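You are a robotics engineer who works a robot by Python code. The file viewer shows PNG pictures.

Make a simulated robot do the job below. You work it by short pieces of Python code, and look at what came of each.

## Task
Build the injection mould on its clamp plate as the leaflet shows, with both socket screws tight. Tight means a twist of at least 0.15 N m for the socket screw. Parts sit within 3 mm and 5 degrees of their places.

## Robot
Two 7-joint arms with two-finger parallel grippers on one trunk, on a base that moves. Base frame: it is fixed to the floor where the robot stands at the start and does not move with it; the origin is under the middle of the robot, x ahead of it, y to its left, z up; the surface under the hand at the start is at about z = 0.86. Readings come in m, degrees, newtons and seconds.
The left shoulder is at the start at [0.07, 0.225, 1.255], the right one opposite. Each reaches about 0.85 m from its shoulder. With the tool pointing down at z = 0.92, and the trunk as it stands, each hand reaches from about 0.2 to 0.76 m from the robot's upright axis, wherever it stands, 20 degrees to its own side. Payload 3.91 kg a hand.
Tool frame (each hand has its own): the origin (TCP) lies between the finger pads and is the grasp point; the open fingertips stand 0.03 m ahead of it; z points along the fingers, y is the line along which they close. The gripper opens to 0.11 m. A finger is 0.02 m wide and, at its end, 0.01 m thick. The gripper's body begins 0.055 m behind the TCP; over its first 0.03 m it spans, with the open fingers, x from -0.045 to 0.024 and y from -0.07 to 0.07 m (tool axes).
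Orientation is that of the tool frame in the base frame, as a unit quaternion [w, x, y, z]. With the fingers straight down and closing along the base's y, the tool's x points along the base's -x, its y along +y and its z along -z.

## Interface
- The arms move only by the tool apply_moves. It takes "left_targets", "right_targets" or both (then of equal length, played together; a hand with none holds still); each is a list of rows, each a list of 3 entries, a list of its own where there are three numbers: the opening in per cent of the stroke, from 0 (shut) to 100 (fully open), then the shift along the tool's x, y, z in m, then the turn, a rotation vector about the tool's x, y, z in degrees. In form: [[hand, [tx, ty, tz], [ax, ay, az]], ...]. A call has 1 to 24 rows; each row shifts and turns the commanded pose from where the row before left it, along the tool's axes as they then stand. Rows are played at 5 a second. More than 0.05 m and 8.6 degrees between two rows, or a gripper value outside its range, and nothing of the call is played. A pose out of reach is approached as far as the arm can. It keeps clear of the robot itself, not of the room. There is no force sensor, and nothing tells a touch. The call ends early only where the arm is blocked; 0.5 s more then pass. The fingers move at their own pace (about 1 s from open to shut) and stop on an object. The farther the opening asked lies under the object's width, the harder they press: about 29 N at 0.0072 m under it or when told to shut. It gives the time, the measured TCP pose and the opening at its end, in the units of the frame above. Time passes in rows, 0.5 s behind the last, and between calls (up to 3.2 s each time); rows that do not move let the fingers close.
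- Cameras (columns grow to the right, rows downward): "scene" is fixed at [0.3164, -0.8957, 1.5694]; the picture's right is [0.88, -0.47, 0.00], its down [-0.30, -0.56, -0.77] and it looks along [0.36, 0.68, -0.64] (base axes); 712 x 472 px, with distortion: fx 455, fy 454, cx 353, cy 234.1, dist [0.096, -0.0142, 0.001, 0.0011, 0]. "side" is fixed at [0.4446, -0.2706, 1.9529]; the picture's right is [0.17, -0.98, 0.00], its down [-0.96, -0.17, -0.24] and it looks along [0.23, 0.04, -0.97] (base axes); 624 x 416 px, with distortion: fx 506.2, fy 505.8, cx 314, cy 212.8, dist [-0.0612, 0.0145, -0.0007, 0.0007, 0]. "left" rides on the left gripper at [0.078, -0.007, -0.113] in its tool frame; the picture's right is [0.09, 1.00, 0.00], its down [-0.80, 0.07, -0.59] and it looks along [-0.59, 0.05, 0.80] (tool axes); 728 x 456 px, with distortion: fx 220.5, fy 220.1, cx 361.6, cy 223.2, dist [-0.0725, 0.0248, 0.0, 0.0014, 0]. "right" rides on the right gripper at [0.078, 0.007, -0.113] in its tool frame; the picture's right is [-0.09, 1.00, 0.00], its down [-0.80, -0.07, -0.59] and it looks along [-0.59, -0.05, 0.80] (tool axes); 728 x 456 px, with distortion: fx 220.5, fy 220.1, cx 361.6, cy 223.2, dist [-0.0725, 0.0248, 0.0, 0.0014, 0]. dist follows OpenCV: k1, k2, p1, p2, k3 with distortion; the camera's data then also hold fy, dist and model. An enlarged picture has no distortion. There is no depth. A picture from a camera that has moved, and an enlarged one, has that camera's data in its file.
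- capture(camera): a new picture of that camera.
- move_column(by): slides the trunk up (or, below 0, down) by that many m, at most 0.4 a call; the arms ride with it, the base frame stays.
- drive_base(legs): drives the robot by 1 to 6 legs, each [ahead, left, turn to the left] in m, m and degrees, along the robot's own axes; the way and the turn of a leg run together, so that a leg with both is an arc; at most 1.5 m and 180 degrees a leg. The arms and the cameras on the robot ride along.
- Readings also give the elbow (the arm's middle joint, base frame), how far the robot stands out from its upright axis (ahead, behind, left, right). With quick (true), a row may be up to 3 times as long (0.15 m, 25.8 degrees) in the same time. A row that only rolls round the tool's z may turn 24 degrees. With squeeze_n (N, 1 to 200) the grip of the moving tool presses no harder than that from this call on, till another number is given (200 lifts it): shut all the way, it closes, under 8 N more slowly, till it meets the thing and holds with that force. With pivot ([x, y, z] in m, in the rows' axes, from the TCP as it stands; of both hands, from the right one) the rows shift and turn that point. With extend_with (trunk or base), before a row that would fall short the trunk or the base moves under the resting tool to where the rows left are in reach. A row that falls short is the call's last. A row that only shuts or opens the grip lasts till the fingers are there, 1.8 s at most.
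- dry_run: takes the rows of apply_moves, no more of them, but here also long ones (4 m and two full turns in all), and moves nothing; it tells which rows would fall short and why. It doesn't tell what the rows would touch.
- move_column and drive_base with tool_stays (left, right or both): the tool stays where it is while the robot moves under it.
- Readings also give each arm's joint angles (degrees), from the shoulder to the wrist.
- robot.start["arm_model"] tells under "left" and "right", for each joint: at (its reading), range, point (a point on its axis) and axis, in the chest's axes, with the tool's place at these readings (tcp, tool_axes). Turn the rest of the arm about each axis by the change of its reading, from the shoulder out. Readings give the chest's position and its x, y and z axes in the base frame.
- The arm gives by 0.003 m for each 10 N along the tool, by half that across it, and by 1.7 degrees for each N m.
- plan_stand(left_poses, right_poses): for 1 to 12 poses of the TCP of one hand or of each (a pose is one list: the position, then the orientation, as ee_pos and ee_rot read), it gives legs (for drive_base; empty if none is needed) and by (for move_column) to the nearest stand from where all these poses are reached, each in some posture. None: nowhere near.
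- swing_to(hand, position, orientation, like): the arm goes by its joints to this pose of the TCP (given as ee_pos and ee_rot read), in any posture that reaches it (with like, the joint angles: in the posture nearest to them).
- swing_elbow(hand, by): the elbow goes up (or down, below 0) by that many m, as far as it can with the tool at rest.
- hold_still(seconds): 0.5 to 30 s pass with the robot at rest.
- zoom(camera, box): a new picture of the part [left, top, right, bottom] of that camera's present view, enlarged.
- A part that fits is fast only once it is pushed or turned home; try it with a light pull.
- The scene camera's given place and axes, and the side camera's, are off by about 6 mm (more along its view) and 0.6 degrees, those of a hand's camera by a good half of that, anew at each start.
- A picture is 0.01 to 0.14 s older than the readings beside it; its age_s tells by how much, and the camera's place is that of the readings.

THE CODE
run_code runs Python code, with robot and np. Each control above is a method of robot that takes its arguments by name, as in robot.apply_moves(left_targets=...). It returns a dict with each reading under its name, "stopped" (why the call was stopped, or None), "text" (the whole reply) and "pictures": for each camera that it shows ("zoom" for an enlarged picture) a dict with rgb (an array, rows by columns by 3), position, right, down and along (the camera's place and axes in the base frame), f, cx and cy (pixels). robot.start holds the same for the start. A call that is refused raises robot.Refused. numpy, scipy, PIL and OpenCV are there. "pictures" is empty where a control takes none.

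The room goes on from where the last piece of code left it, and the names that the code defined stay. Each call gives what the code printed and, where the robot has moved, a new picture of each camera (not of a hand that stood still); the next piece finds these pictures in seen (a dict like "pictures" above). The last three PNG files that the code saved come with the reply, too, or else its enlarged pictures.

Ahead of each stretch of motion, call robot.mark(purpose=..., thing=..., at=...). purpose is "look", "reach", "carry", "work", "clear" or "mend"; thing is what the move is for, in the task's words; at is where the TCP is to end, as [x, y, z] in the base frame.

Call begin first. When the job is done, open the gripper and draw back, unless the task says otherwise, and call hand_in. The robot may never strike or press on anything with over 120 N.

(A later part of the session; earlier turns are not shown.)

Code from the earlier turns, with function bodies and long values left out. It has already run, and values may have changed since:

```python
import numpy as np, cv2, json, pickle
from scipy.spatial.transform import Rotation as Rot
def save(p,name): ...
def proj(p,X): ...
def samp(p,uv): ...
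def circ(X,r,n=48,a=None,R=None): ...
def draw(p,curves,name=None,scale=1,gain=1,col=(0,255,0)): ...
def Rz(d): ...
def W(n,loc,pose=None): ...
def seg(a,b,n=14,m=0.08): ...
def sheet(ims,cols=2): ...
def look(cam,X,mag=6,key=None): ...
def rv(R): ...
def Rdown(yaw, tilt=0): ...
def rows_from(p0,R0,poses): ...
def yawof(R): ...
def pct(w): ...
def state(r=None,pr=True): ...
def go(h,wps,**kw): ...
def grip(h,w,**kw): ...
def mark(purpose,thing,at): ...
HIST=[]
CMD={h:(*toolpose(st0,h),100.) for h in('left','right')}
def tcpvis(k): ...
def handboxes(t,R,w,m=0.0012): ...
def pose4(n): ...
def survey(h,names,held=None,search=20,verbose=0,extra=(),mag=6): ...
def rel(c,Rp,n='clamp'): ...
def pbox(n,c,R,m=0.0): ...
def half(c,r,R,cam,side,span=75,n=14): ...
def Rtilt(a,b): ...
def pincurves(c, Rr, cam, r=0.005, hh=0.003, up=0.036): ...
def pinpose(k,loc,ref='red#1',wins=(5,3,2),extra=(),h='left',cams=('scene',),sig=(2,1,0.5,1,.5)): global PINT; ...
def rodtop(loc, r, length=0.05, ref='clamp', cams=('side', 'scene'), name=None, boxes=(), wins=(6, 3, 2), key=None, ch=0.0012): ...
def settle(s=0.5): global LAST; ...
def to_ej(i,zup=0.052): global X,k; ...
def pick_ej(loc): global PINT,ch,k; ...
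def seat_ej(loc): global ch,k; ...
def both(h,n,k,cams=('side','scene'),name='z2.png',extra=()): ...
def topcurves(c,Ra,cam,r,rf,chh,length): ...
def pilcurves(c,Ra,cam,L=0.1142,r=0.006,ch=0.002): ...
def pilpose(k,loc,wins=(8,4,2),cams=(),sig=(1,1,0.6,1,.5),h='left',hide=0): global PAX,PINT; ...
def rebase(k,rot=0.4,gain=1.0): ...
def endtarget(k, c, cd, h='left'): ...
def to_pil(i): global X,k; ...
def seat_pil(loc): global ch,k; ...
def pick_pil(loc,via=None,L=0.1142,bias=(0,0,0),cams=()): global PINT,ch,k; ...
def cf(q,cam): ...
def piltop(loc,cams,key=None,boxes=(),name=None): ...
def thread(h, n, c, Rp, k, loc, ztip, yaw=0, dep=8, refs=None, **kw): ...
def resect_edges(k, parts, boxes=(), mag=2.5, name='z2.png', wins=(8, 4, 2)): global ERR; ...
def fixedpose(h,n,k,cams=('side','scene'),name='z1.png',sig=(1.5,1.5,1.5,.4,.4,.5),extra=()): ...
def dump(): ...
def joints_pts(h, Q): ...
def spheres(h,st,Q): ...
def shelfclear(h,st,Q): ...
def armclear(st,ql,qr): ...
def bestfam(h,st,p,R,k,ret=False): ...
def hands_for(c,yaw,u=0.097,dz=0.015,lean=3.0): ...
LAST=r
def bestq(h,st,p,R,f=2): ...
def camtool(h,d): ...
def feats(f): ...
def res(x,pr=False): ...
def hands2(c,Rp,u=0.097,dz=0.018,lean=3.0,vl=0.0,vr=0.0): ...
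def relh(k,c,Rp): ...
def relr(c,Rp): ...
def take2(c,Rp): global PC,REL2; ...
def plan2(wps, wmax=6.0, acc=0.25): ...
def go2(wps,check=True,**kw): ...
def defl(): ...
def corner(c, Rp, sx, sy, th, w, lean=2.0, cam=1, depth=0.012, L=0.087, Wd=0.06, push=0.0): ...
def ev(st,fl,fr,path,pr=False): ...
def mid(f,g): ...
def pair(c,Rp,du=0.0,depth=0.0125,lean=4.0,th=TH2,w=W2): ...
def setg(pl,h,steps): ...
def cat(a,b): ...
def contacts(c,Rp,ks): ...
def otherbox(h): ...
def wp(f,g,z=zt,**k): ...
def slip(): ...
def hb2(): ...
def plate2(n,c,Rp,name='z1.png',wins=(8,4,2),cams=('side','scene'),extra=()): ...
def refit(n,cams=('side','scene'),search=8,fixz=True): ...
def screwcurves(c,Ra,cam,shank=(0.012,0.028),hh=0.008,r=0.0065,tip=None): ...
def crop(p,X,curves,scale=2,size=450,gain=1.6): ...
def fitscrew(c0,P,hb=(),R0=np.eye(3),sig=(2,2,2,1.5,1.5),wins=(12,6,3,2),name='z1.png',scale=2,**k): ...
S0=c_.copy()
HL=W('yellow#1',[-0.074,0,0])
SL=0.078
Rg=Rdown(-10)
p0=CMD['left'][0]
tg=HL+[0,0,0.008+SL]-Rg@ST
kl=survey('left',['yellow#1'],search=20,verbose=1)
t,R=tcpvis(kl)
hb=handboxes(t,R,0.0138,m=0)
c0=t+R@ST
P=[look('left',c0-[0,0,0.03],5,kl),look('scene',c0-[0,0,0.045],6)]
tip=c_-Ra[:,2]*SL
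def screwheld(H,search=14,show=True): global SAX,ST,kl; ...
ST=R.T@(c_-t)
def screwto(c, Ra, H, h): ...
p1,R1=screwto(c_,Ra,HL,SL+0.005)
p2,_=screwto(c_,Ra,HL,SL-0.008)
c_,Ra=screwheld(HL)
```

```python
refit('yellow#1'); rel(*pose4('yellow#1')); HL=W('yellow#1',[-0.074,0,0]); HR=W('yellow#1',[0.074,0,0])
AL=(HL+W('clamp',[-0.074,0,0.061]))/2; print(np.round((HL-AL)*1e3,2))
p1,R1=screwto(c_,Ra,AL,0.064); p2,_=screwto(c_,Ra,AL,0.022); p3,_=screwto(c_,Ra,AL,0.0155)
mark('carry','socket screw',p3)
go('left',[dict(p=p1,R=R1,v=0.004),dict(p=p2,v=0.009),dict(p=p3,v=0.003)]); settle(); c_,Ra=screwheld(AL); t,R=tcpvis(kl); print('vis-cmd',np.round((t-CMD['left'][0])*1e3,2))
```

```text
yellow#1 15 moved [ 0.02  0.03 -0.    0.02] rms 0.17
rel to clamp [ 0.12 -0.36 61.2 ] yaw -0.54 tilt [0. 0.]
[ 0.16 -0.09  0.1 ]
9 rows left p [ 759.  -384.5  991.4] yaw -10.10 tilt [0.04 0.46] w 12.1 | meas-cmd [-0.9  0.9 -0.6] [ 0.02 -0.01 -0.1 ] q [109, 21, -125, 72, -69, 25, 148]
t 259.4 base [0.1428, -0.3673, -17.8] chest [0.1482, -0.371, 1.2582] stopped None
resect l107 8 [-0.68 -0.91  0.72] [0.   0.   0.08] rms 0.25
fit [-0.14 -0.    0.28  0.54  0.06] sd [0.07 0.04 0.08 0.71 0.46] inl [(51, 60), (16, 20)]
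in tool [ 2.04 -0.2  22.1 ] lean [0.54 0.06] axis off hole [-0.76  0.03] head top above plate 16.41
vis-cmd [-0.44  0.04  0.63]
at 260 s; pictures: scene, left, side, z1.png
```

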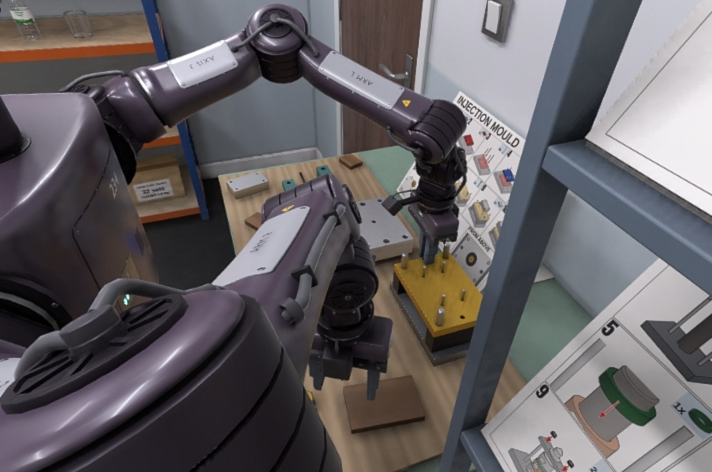

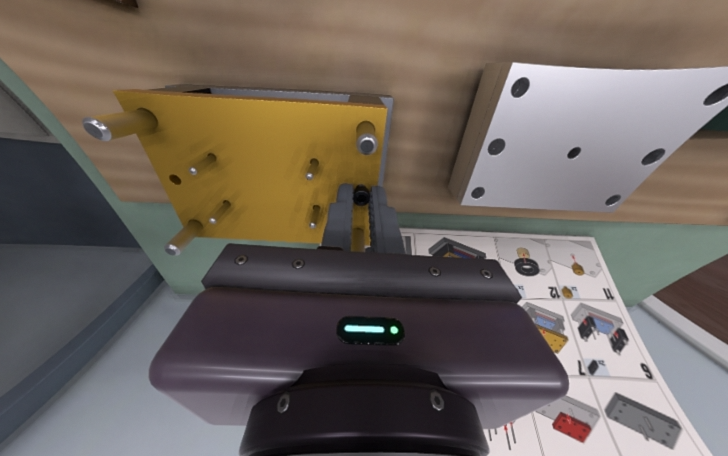

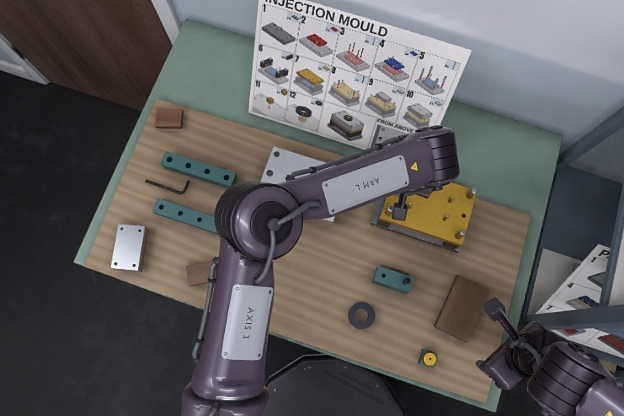

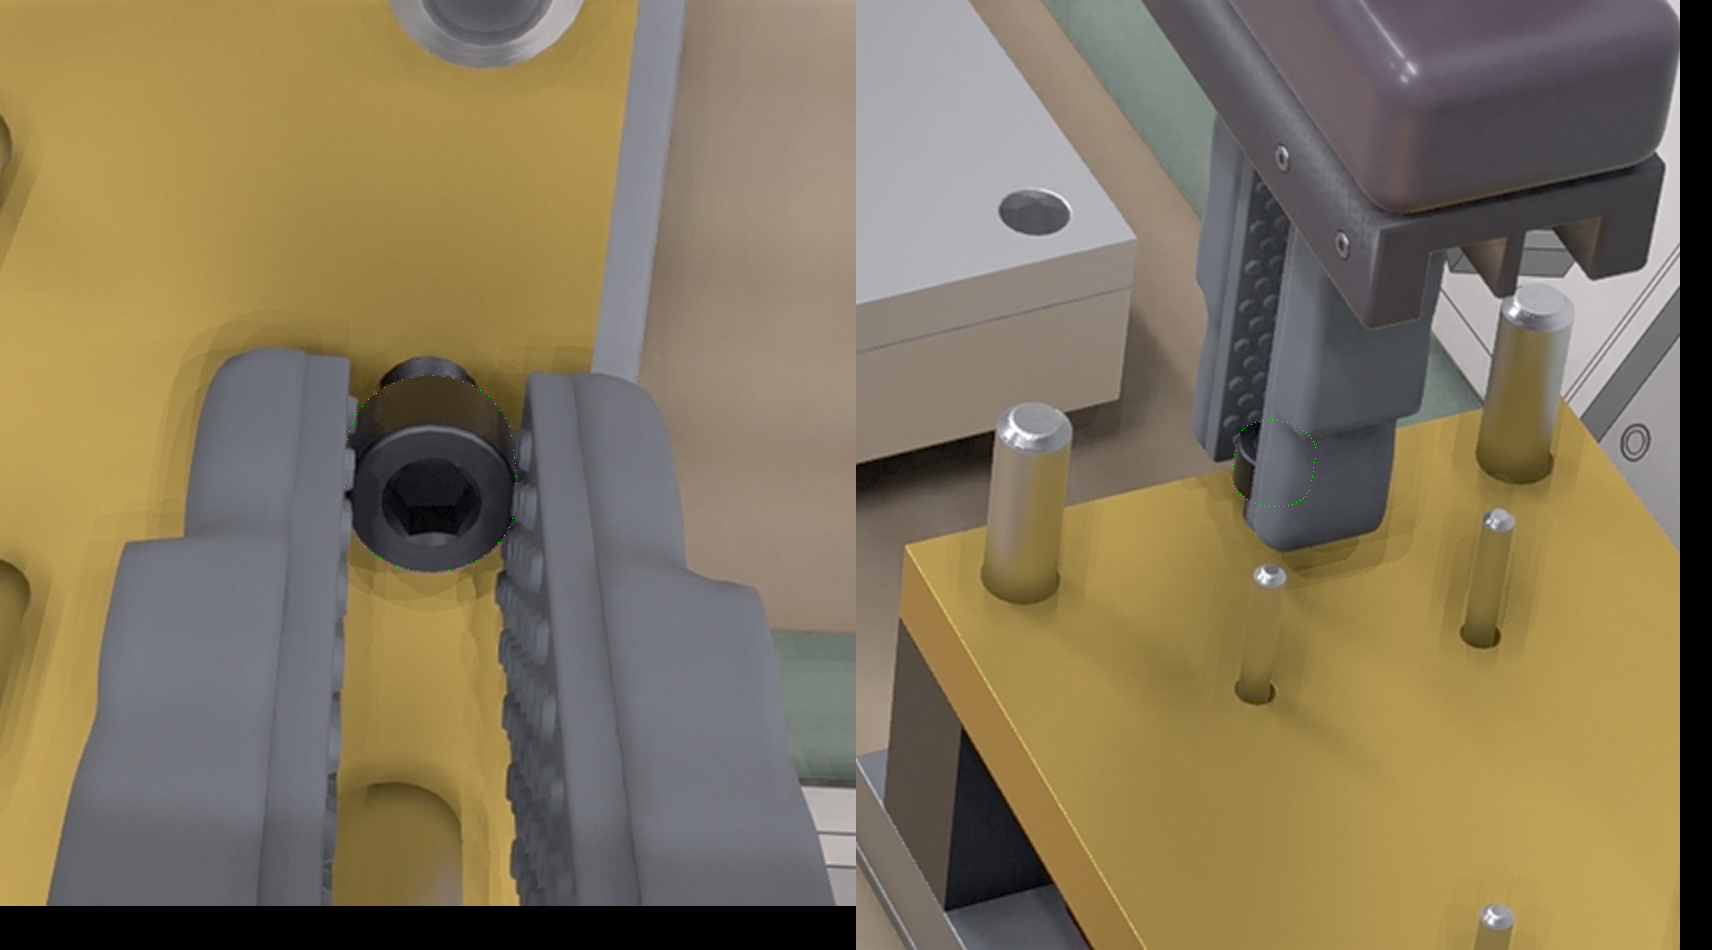

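```python
go('left',[dict(p=CMD['left'][0]+[0.0004,0,-0.0025],v=0.002)]); settle(); c_,Ra=screwheld(AL); t,R=tcpvis(kl); print('vis-cmd',np.round((t-CMD['left'][0])*1e3,2))
```

```text
2 rows left p [ 759.8 -384.8  988.6] yaw -10.10 tilt [0.15 0.45] w 12.2 | meas-cmd [-0.5  0.6 -0.9] [ 0.01 -0.13 -0.1 ] q [108, 21, -125, 72, -68, 24, 148]
t 260.7 base [0.1429, -0.3673, -17.8] chest [0.1486, -0.3708, 1.2582] stopped None
resect l108 8 [ 0.43 -0.64 -0.17] [0.02 0.   0.04] rms 0.21
fit [ 0.14  0.01 -0.28  0.99  0.01] sd [0.08 0.04 0.08 0.76 0.52] inl [(39, 60), (18, 20)]
in tool [ 1.9  -0.17 22.38] lean [0.99 0.01] axis off hole [-0.48  0.01] head top above plate 13.15
vis-cmd [-0.66 -0.03  0.15]
at 261 s; pictures: scene, left, side, z1.png
```

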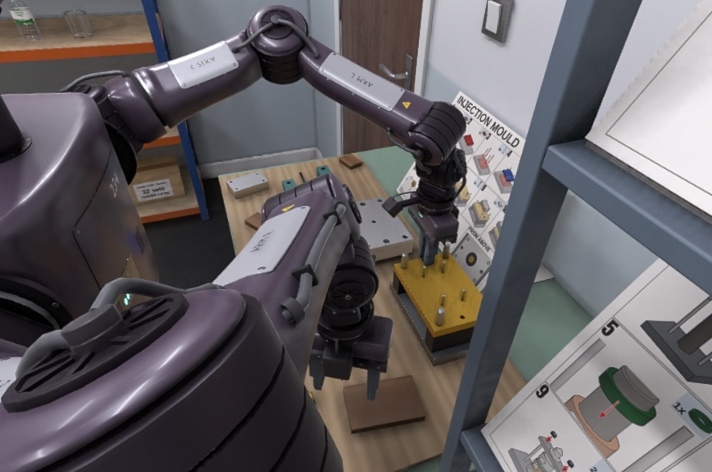

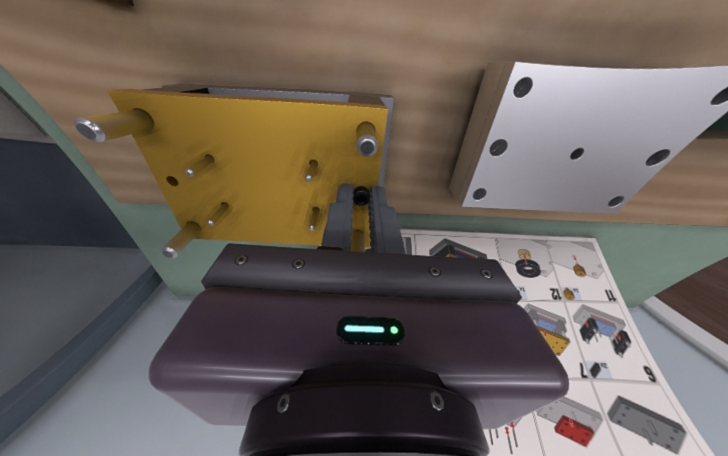

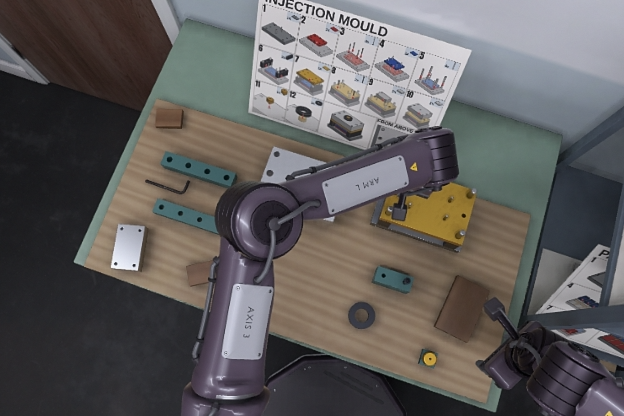

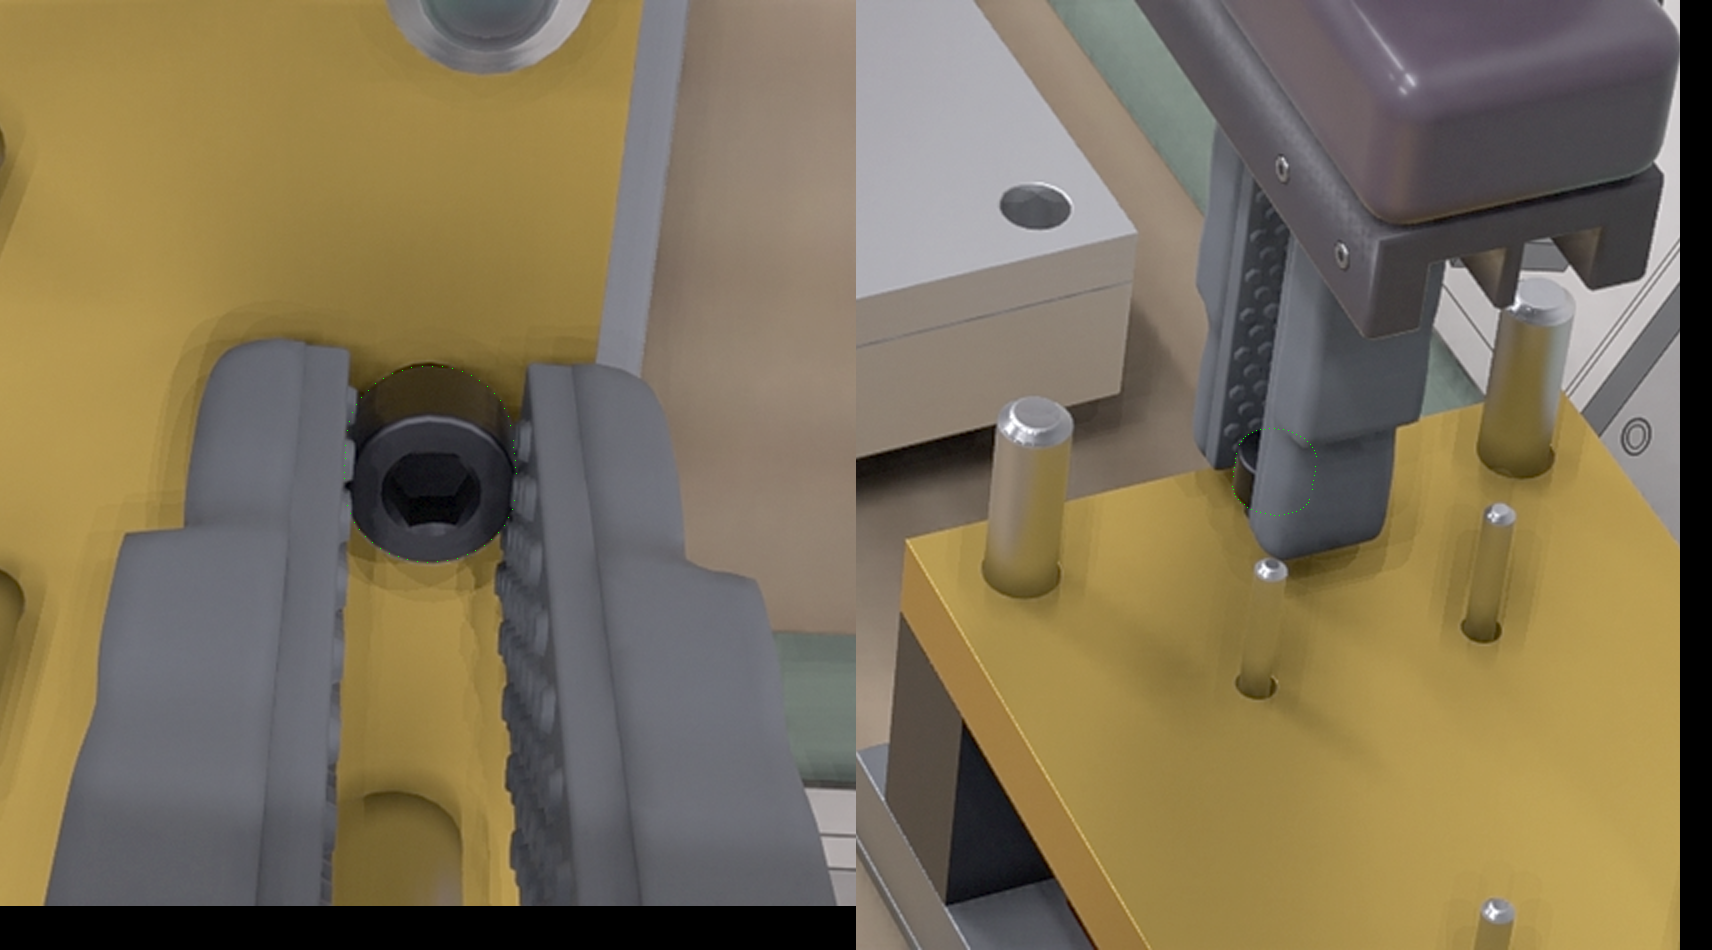

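```python
go('left',[dict(p=CMD['left'][0]+[0.0003,0,-0.0035],v=0.002)]); settle(); c_,Ra=screwheld(AL); t,R=tcpvis(kl); print('vis-cmd',np.round((t-CMD['left'][0])*1e3,2))
```

```text
2 rows left p [ 759.8 -384.8  988.5] yaw -10.10 tilt [0.15 0.45] w 12.1 | meas-cmd [-0.8  0.6  2.5] [ 0.01 -0.13 -0.1 ] q [108, 20, -125, 71, -68, 25, 148]
t 261.8 base [0.1428, -0.3672, -17.8] chest [0.1462, -0.373, 1.2581] stopped None
resect l109 8 [ 0.37 -0.63 -0.19] [ 0.04 -0.02  0.05] rms 0.19
fit [ 0.08  0.01 -0.1   1.28  0.13] sd [0.08 0.04 0.08 0.75 0.52] inl [(40, 60), (17, 20)]
in tool [ 1.83 -0.15 22.48] lean [1.28 0.13] axis off hole [-0.48  0.01] head top above plate 13.09
vis-cmd [-0.97 -0.02  3.7 ]
at 262 s; pictures: scene, side, z1.png
```

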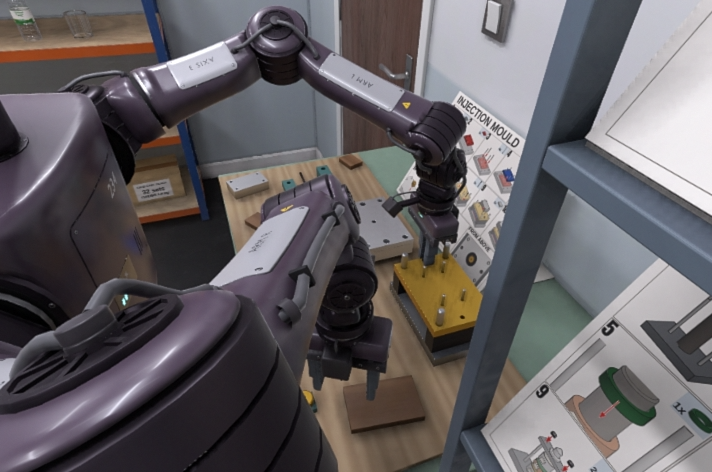

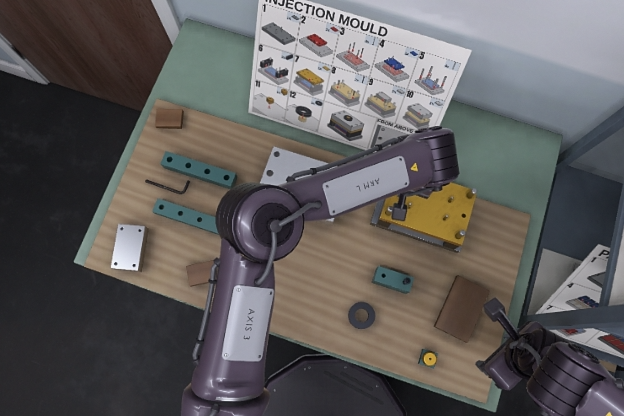

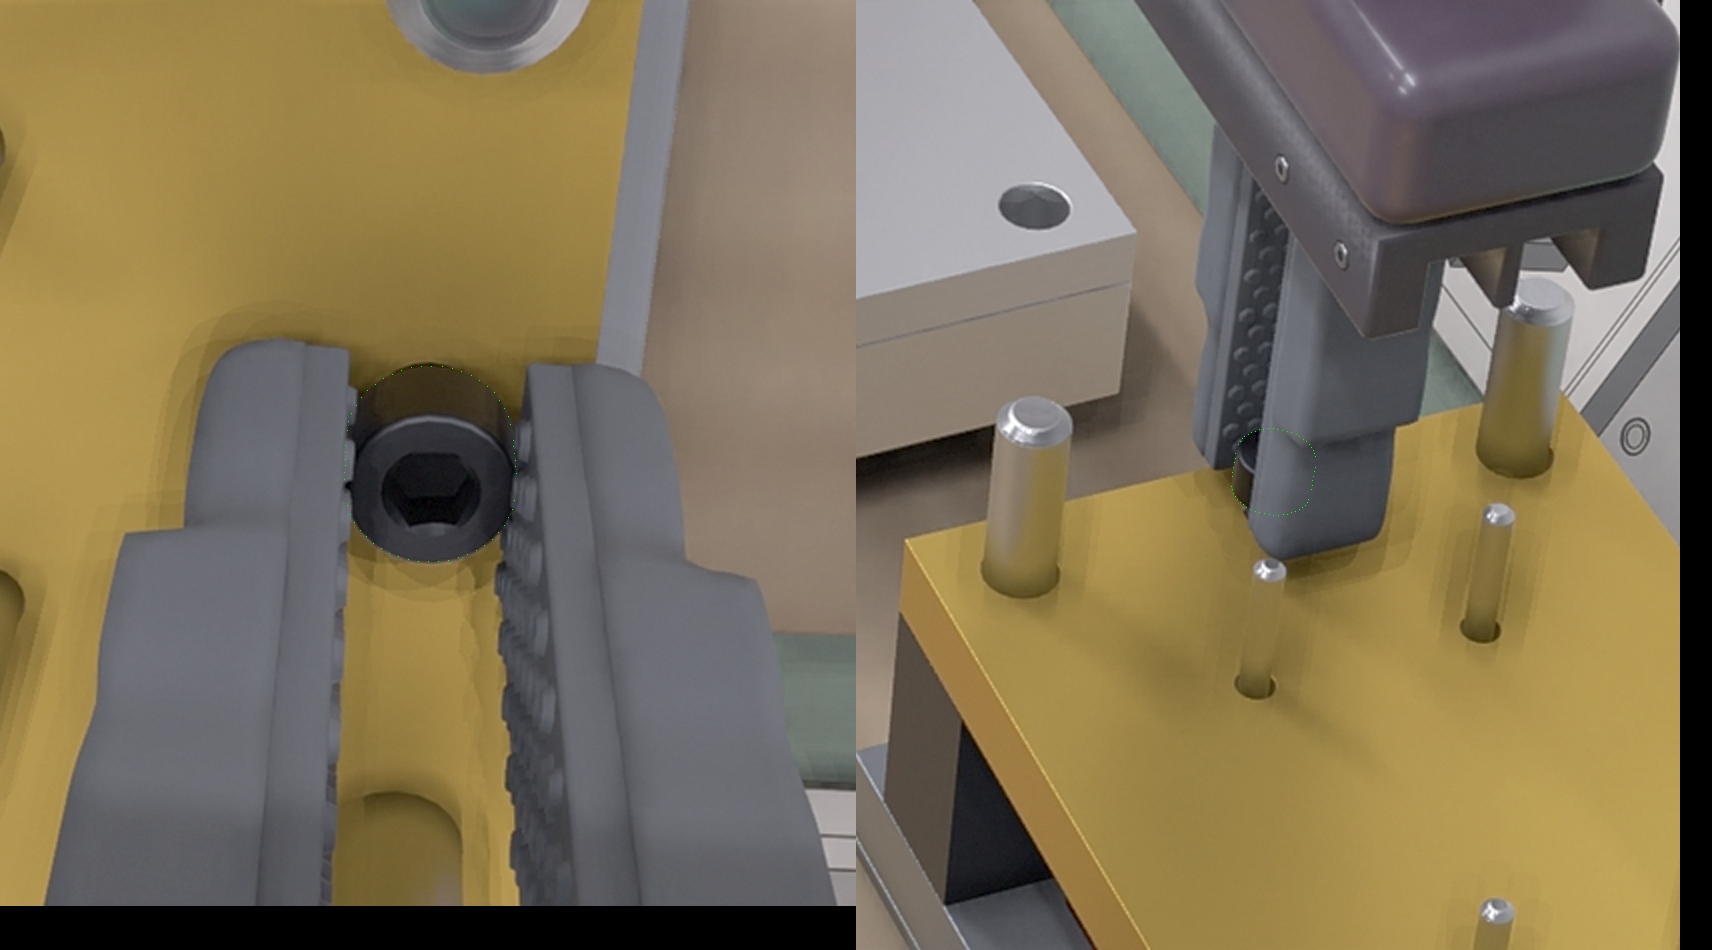

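```python
open('lib19.py','w').write('''
def rollrows(deg,g,top=23.5):
    n=int(np.ceil(abs(deg)/top+0.9)); w=np.ones(n)
    if n>=3: w[0]=0.6; w[-1]=0.5
    a=w/w.sum()*deg
    if np.abs(a).max()>23.9: return rollrows(deg,g,top*0.93)
    return [[float(g),[0.,0.,0.],[0.,0.,float(x)]] for x in a]
def roll(h,deg,pivot=None,top=23.5,pr=True,check=True,**kw):
    global LAST
    p,R,g=CMD[h]; rows=rollrows(deg,g,top)
    if check:
        t=robot.dry_run(**{h+'_targets':rows})['text']
        if 'every row is in reach' not in t: print(t); raise RuntimeError('would fall short')
    if pivot is not None: kw['pivot']=[float(v) for v in pivot]
    r=robot.apply_moves(**{h+'_targets':rows},**kw); LAST=r; HIST.append({k:v for k,v in r.items() if k!='pictures'})
    R1=R@Rz(deg); pv=np.zeros(3) if pivot is None else np.asarray(pivot,float); CMD[h]=(p+R@pv-R1@pv,R1,g)
    if r['stopped']: print(r['text']); state(); raise RuntimeError('stopped')
    if pr: print(len(rows),'rows',end=' '); state(pr=h)
    return r
''')
exec(open('lib19.py').read())
mark('work','socket screw',CMD['left'][0])
roll('left',305,pivot=[0.0019,-0.00015,0]); settle(); c_,Ra=screwheld(AL); t,R=tcpvis(kl); print('vis-cmd',np.round((t-CMD['left'][0])*1e3,2),np.round(np.degrees(rv(R@CMD['left'][1].T)),2))
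```

```text
14 rows left p [ 758.  -382.8  988.2] yaw 45.39 tilt [-0.03  0.36] w 12.0 | meas-cmd [-1.9  0.9  2.2] [-0.08  0.05  0.39] q [111, 19, -130, 72, -64, 28, -154]
t 265.5 base [0.1429, -0.3673, -17.8] chest [0.1462, -0.3726, 1.2582] stopped None
resect l110 5 [ 0.09 -1.55  0.08] [-0.07 -0.01  0.06] rms 0.31
fit [-0.11 -0.19  0.5   0.18 -0.01] sd [0.05 0.06 0.08 0.52 0.56] inl [(49, 60), (44, 51)]
in tool [ 2.04 -0.2  21.98] lean [ 0.18 -0.01] axis off hole [-0.31 -0.21] head top above plate 12.29
vis-cmd [-0.88 -0.05  2.39] [-0.13  0.    0.19]
at 266 s; pictures: scene, left, side, z1.png
```

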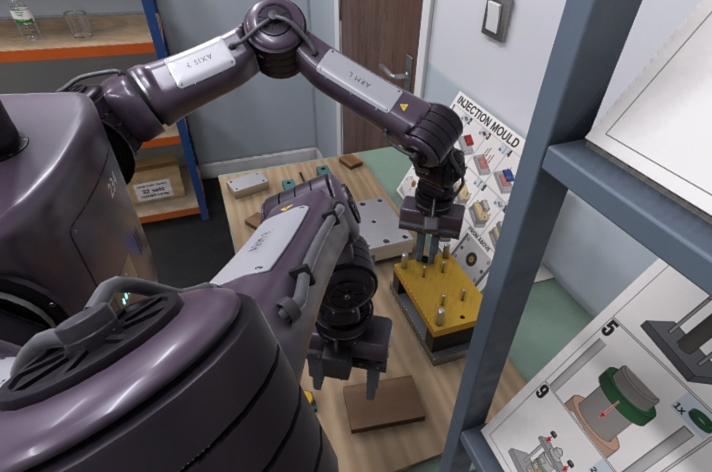

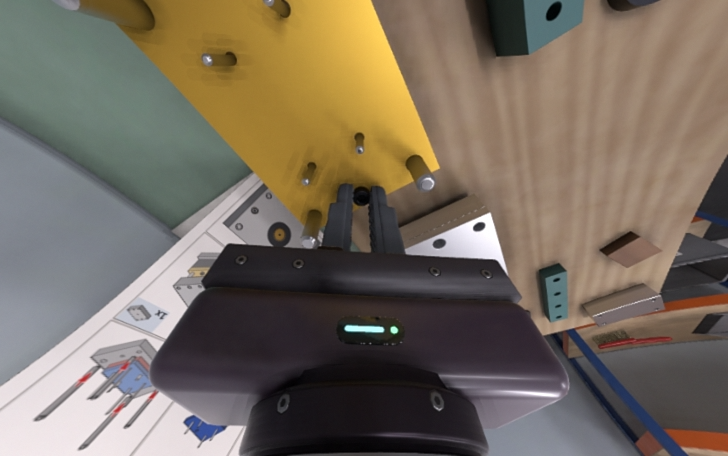

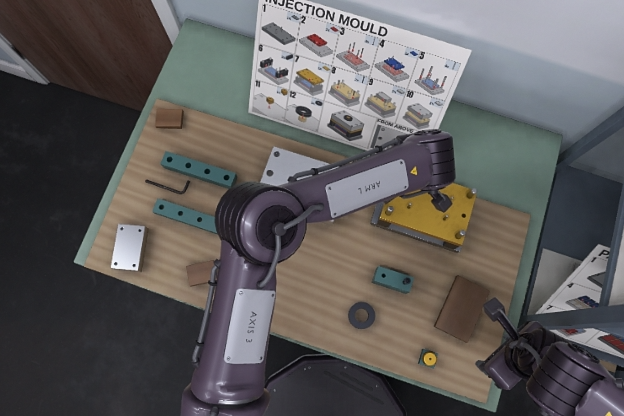

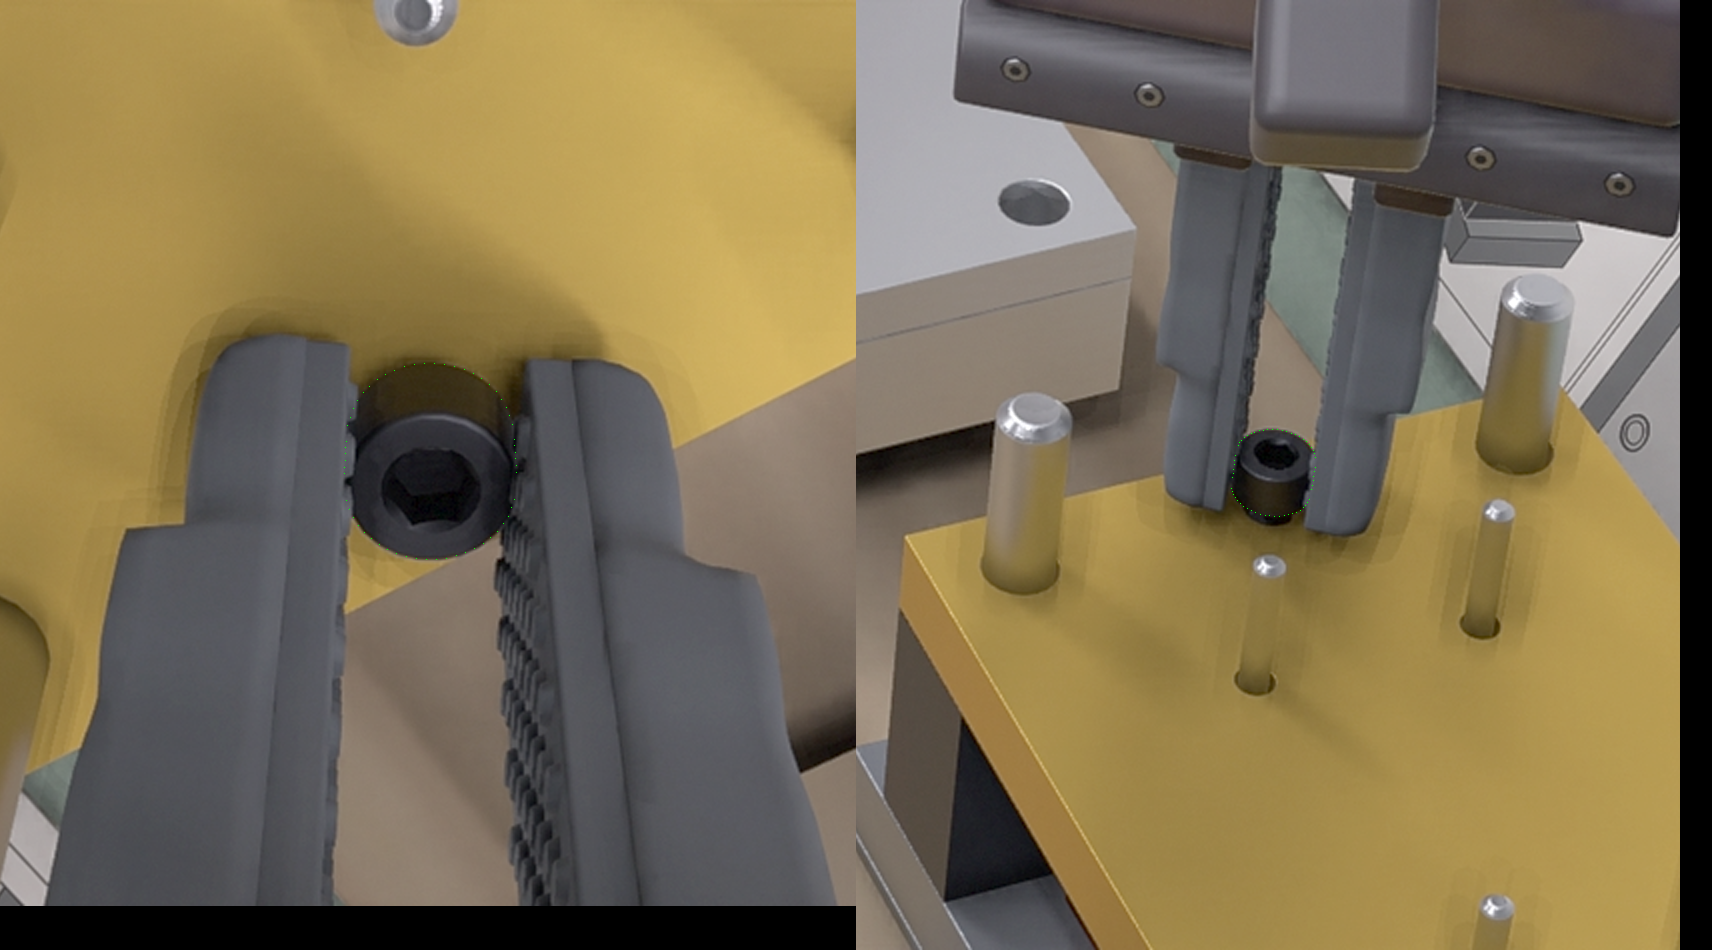

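```python
open('lib20.py','w').write('''
def rawplay(h,rows,pr=False,**kw):
    global LAST
    r=robot.apply_moves(**{h+'_targets':rows},**kw); LAST=r; HIST.append({k:v for k,v in r.items() if k!='pictures'}); p,R,g=CMD[h]
    for g,t,a in rows: p=p+R@np.array(t); R=R@Rot.from_rotvec(np.radians(a)).as_matrix()
    CMD[h]=(p,R,g)
    if r['stopped']: print(r['text']); state(); raise RuntimeError('stopped')
    if pr: print(len(rows),'rows',end=' '); state(pr=h)
    return r
def windback(h,P,j7=158,w=0.024,upright=True):
    # open, centre on P and roll back till the last joint reads j7
    p,R,g=CMD[h]; g=pct(w); dR=Rot.from_rotvec(np.cross(R[:,2],[0,0,-1.])).as_matrix() if upright else np.eye(3)
    deg=LAST[h+'_joint angles'][6]-j7
    return rawplay(h,[[g,[0.,0.,0.],[0.,0.,0.]]]+rows_from(p,R,[(P,dR@R,g)])+rollrows(deg,g),pr=True)
def stroke(h,deg=None,j7=-158,top=23.5):
    deg=LAST[h+'_joint angles'][6]-j7 if deg is None else deg
    rawplay(h,[[0.,[0.,0.,0.],[0.,0.,0.]]]+rollrows(deg,0,top),pr=True); return deg
def headnow(H,h0,name='z1.png',cams=('scene',)):
    # the head in its hole, the hand anywhere near
    global kl
    kl=survey('left',['yellow#1'],search=16,verbose=0); t,R=tcpvis(kl); hb=handboxes(t,R,max(LAST['left_grip_width'],0.0138),m=0)+[pbox('yellow',*pose4('yellow#1'))]
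    X=H+[0,0,h0]; P=[look('left',X,6,kl)]+[look(c,X,6) for c in cams]
    c,Ra=fitscrew(X,P,hb,sig=(.4,.4,1,.2,.2),name=name,wins=(8,4,2),shank=None,scale=3)
    print('head',np.round((c-H)*1e3,2),'in tool',np.round(R.T@(c-t)*1e3,2),'vis-cmd',np.round((t-CMD['left'][0])*1e3,2),np.round(np.degrees(rv(R@CMD['left'][1].T)),2)); return c,P
''')
exec(open('lib20.py').read())
t,R=tcpvis(kl); p,Rc0,g=CMD['left']; AX=c_.copy()
# the side give is mostly contact; the upward one is the press on the thread
CMD['left']=(p+np.r_[(t-p)[:2]*0.4,0],Rc0,g)
windback('left',np.r_[AX[:2],AX[2]+0.0235]); c_,P=headnow(AL,0.0122)
```

```text
17 rows left p [ 758.5 -384.4  990.7] yaw -2.64 tilt [-0.11  0.12] w 24.2 | meas-cmd [0.7 0.9 0.8] [0.12 0.11 0.16] q [104, 23, -117, 70, -74, 19, 152]
t 270.0 base [0.1428, -0.3673, -17.8] chest [0.1478, -0.3725, 1.2621] stopped None
resect l111 8 [-0.3  -2.04 -0.39] [-0.02  0.04  0.01] rms 0.24
fit [-0.08  0.11 -0.5   0.12  0.06] sd [0.05 0.02 0.07 0.2  0.18] inl [(51, 60), (26, 29)]
head [-0.08  0.11 11.7 ] in tool [ 0.2   0.4  24.36] vis-cmd [ 0.41 -0.14  0.27] [0.14 0.09 0.14]
at 270 s; pictures: scene, left, side, z1.png
```

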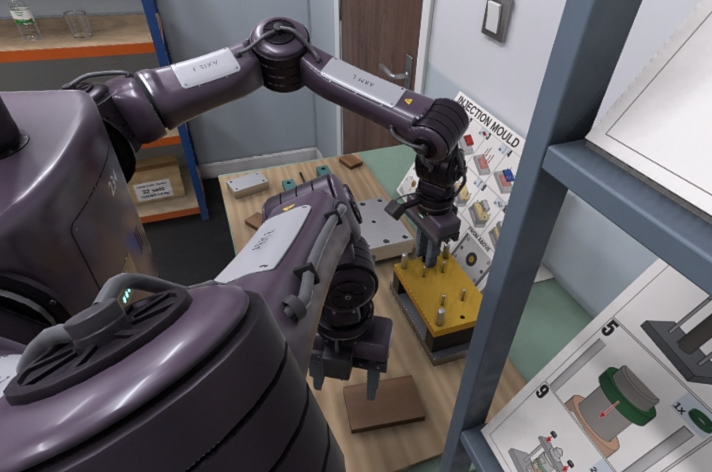

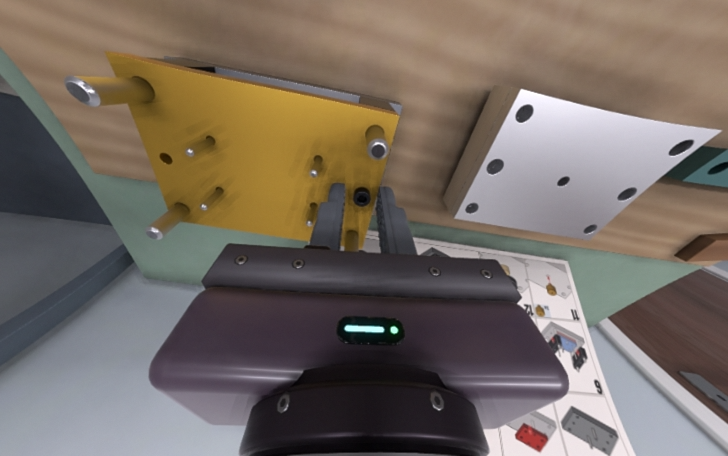

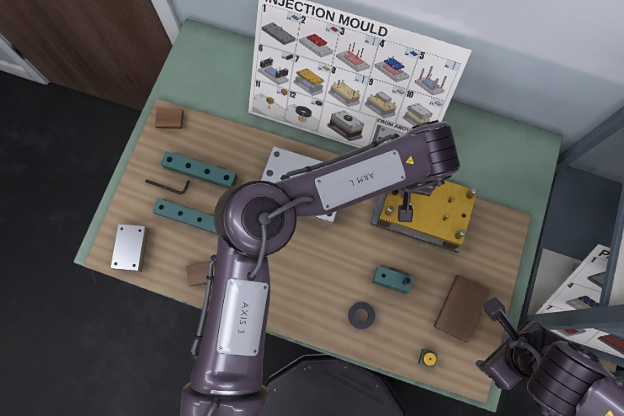

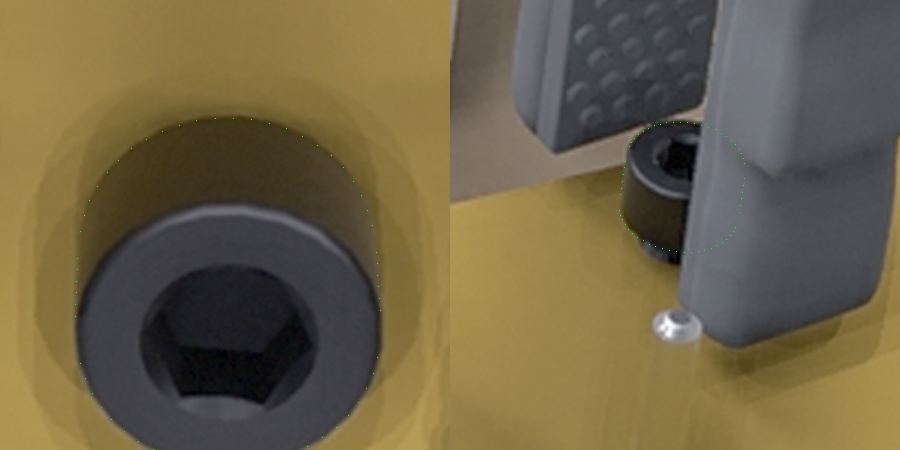

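```python
AX=c_.copy(); tot=305
d=stroke('left'); tot+=d; hgt=AX[2]-d/360*0.00125
windback('left',np.r_[AX[:2]-[0.0002,0],hgt+0.023],j7=160,upright=False); c_,P=headnow(AL,hgt-AL[2]); print(tot)
```

```text
16 rows left p [ 760.  -383.8  989.1] yaw 47.65 tilt [-0.09  0.21] w 12.0 | meas-cmd [ 2.2  1.5 -0.8] [ 0.21  0.09 -0.05] q [112, 19, -132, 74, -62, 29, -150]
t 274.0 base [0.1429, -0.3672, -17.8] chest [0.1478, -0.371, 1.2606] stopped None
17 rows left p [ 758.  -384.4  986.4] yaw -2.41 tilt [-0.11  0.12] w 24.3 | meas-cmd [ 0.3  0.5 -1.4] [ 0.12  0.11 -0.01] q [103, 23, -116, 70, -75, 18, 152]
t 278.3 base [0.1428, -0.3673, -17.8] chest [0.1486, -0.3713, 1.2574] stopped None
resect l112 8 [-0.32  0.75  0.43] [ 0.15  0.   -0.06] rms 0.21
fit [-0.35  0.06  0.54  0.13  0.  ] sd [0.06 0.02 0.09 0.19 0.18] inl [(59, 60), (19, 27)]
head [-0.35  0.06 11.16] in tool [ 0.54 -0.4  22.3 ] vis-cmd [ 0.51  0.27 -0.17] [ 0.16  0.03 -0.05]
614.5
at 278 s; pictures: scene, side, z1.png
```

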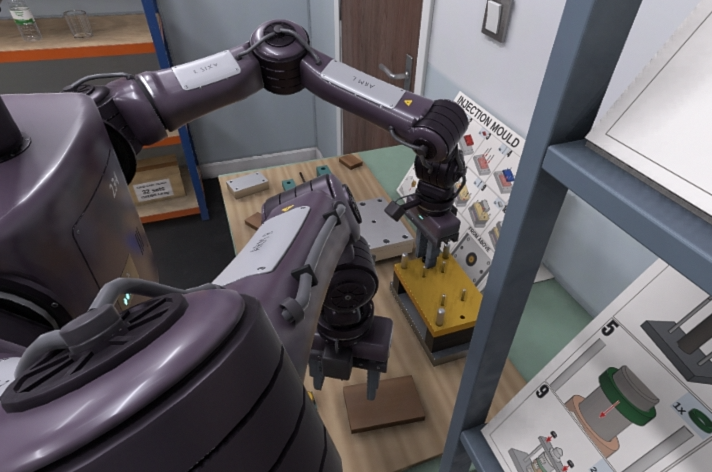

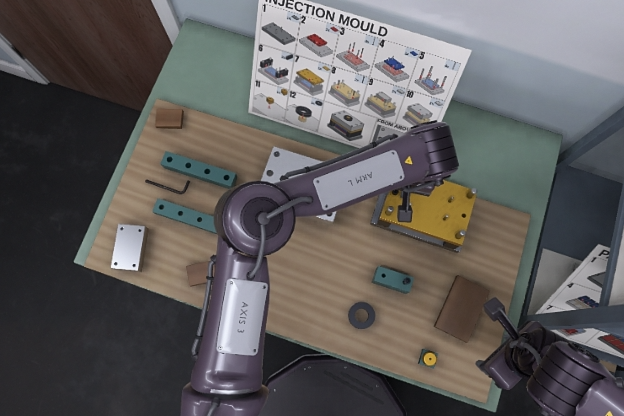

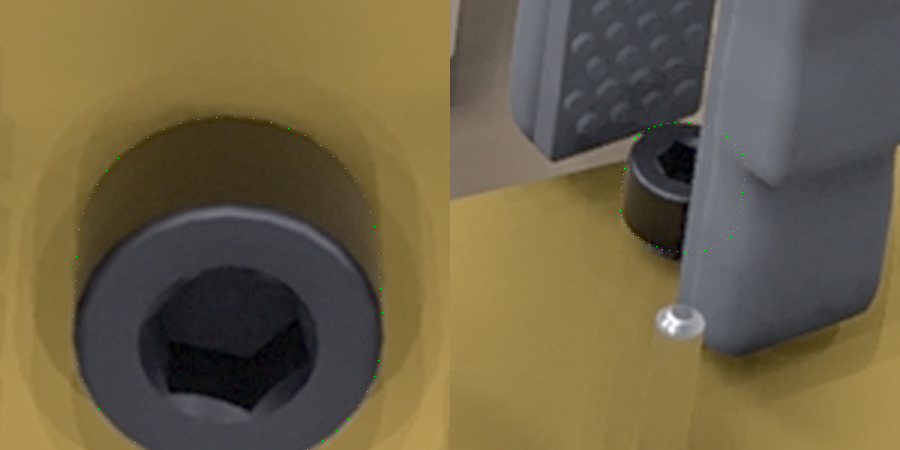

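```python
hgt=AL[2]+0.0110; ax=AL[:2]+[-0.0005,-0.0001]
for i in range(2):
    d=stroke('left',j7=-163); tot+=d; hgt-=d/360*0.00125
    windback('left',np.r_[ax,hgt+0.0236],j7=162,upright=False)
c_,P=headnow(AL,hgt-AL[2]); print(tot,(hgt-AL[2])*1e3)
```

```text
16 rows left p [ 757.6 -384.4  985.9] yaw 42.96 tilt [-0.26  0.02] w 12.0 | meas-cmd [-0.1  0.5 -1.9] [ 0.02  0.26 -0.14] q [112, 19, -132, 74, -61, 29, -155]
t 282.6 base [0.1429, -0.3672, -17.8] chest [0.1488, -0.3707, 1.2606] stopped None
17 rows left p [ 759.1 -384.9  987.3] yaw -0.00 tilt [0.   0.11] w 24.1 | meas-cmd [ 1.6  0.2 -0.4] [ 0.11 -0.    0.2 ] q [103, 23, -115, 69, -76, 18, 154]
t 286.7 base [0.1428, -0.3673, -17.8] chest [0.1482, -0.3716, 1.2589] stopped None
16 rows left p [ 758.6 -383.7  985.9] yaw 43.43 tilt [-0.43 -0.17] w 11.1 | meas-cmd [ 1.1  1.4 -1.8] [-0.17  0.43  0.13] q [112, 20, -132, 74, -62, 29, -155]
t 290.7 base [0.1428, -0.3673, -17.8] chest [0.148, -0.3716, 1.259] stopped None
17 rows left p [ 758.4 -384.5  987.6] yaw 0.34 tilt [-0.11 -0.  ] w 23.5 | meas-cmd [0.9 0.6 1. ] [-0.    0.11  0.24] q [102, 24, -114, 69, -76, 17, 154]
t 295.1 base [0.1429, -0.3673, -17.8] chest [0.1478, -0.3719, 1.2603] stopped None
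resect l113 8 [-0.48 -0.78  0.36] [-0.05  0.03  0.05] rms 0.17
fit [-0.2   0.08 -0.12  0.17  0.03] sd [0.05 0.02 0.07 0.19 0.18] inl [(56, 60), (25, 29)]
head [-0.2   0.08  8.68] in tool [ 0.02 -0.36 23.96] vis-cmd [0.34 0.54 0.24] [0.02 0.06 0.29]
1245.5 8.80902777777781
at 295 s; pictures: scene, side, z1.png
```

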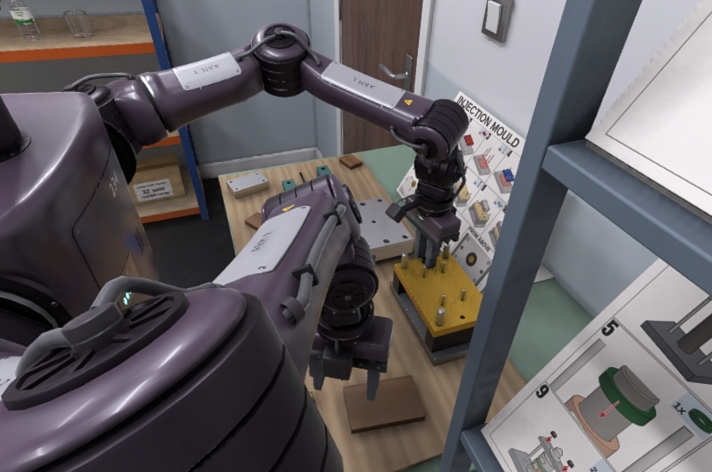

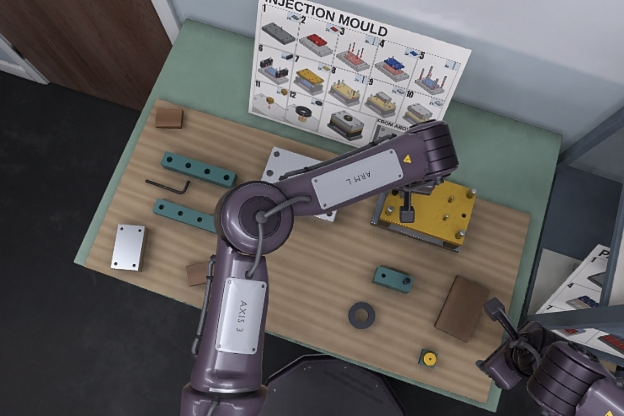

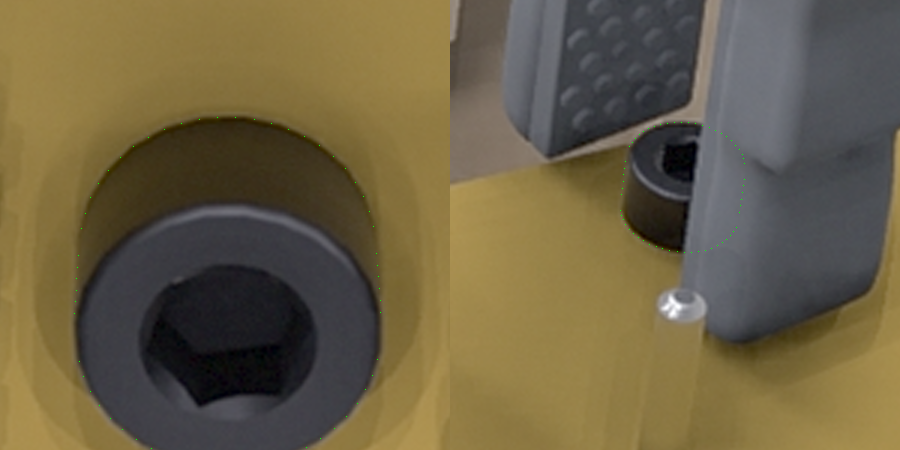

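```python
open('lib21.py','w').write('''
def hexangle(p,c,pr=True):
    # world direction (mod 60) of a flat of the socket, from the chamfer's scallops on the far side
    v=c-p['position']; a0=np.degrees(np.arctan2(v[1],v[0])); a=np.radians(a0+np.arange(-60,60,1.)); I=0
    for r,dz in((0.00305,0.0004),(0.00315,0.0003),(0.00325,0.0002)):
        I=I+samp(p,proj(p,circ(c-[0,0,dz],r,a=a))).mean(-1)
    A=np.c_[np.cos(6*a),np.sin(6*a),np.ones(len(a)),a-a.mean(),(a-a.mean())**2]; k=np.linalg.lstsq(A,I,rcond=None)[0]; ang=np.degrees(np.arctan2(k[1],k[0]))/6%60
    if pr: print('flat at %.1f deg, amp %.1f'%(ang,np.hypot(k[0],k[1])))
    return ang
def hexcurves(c,ang,depth=0.0045):
    V=circ(c,0.003/np.cos(np.pi/6),a=np.radians(ang+30+60*np.arange(7)))
    return [seg(V[i]-[0,0,dz],V[i+1]-[0,0,dz],8,0) for i in range(6) for dz in(0.0003,depth)]
''')
exec(open('lib21.py').read())
a0=hexangle(P[0],c_); im0=crop(P[0],c_,hexcurves(c_,a0),4,gain=2.2); y_0=yawof(tcpvis(kl)[1])
d=stroke('left',j7=-163,top=20); settle()
c_,P=headnow(AL,0.008,name=None); a1=hexangle(P[0],c_); im1=crop(P[0],c_,hexcurves(c_,a1),4,gain=2.2); kA=kl
print('hand turned',d,'screw turned (mod 60)',(a0-a1)%60, 'hand mod 60',d%60)
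save(sheet([im0,im1,crop(P[1],c_,[],4,gain=2)],cols=3),'z1.png')
```

```text
flat at 14.2 deg, amp 64.1
18 rows left p [ 758.3 -384.4  987.1] yaw 43.69 tilt [-0.26  0.02] w 12.1 | meas-cmd [0.8 0.7 0.5] [0.02 0.26 0.09] q [110, 20, -130, 73, -64, 28, -156]
t 299.6 base [0.1429, -0.3672, -17.8] chest [0.1481, -0.3717, 1.2604] stopped None
resect l114 7 [ 0.39 -0.88  0.96] [0.14 0.08 0.05] rms 0.15
fit [-0.18  0.01  0.13  0.08  0.02] sd [0.04 0.04 0.07 0.19 0.19] inl [(48, 53), (40, 48)]
head [-0.18  0.01  8.13] in tool [-0.19 -0.15 24.27] vis-cmd [ 0.21  0.02 -0.01] [0.16 0.32 0.  ]
flat at 43.0 deg, amp 43.5
hand turned 316.5 screw turned (mod 60) 31.10787424383063 hand mod 60 16.5
at 300 s; pictures: scene, left, side, z1.png
```

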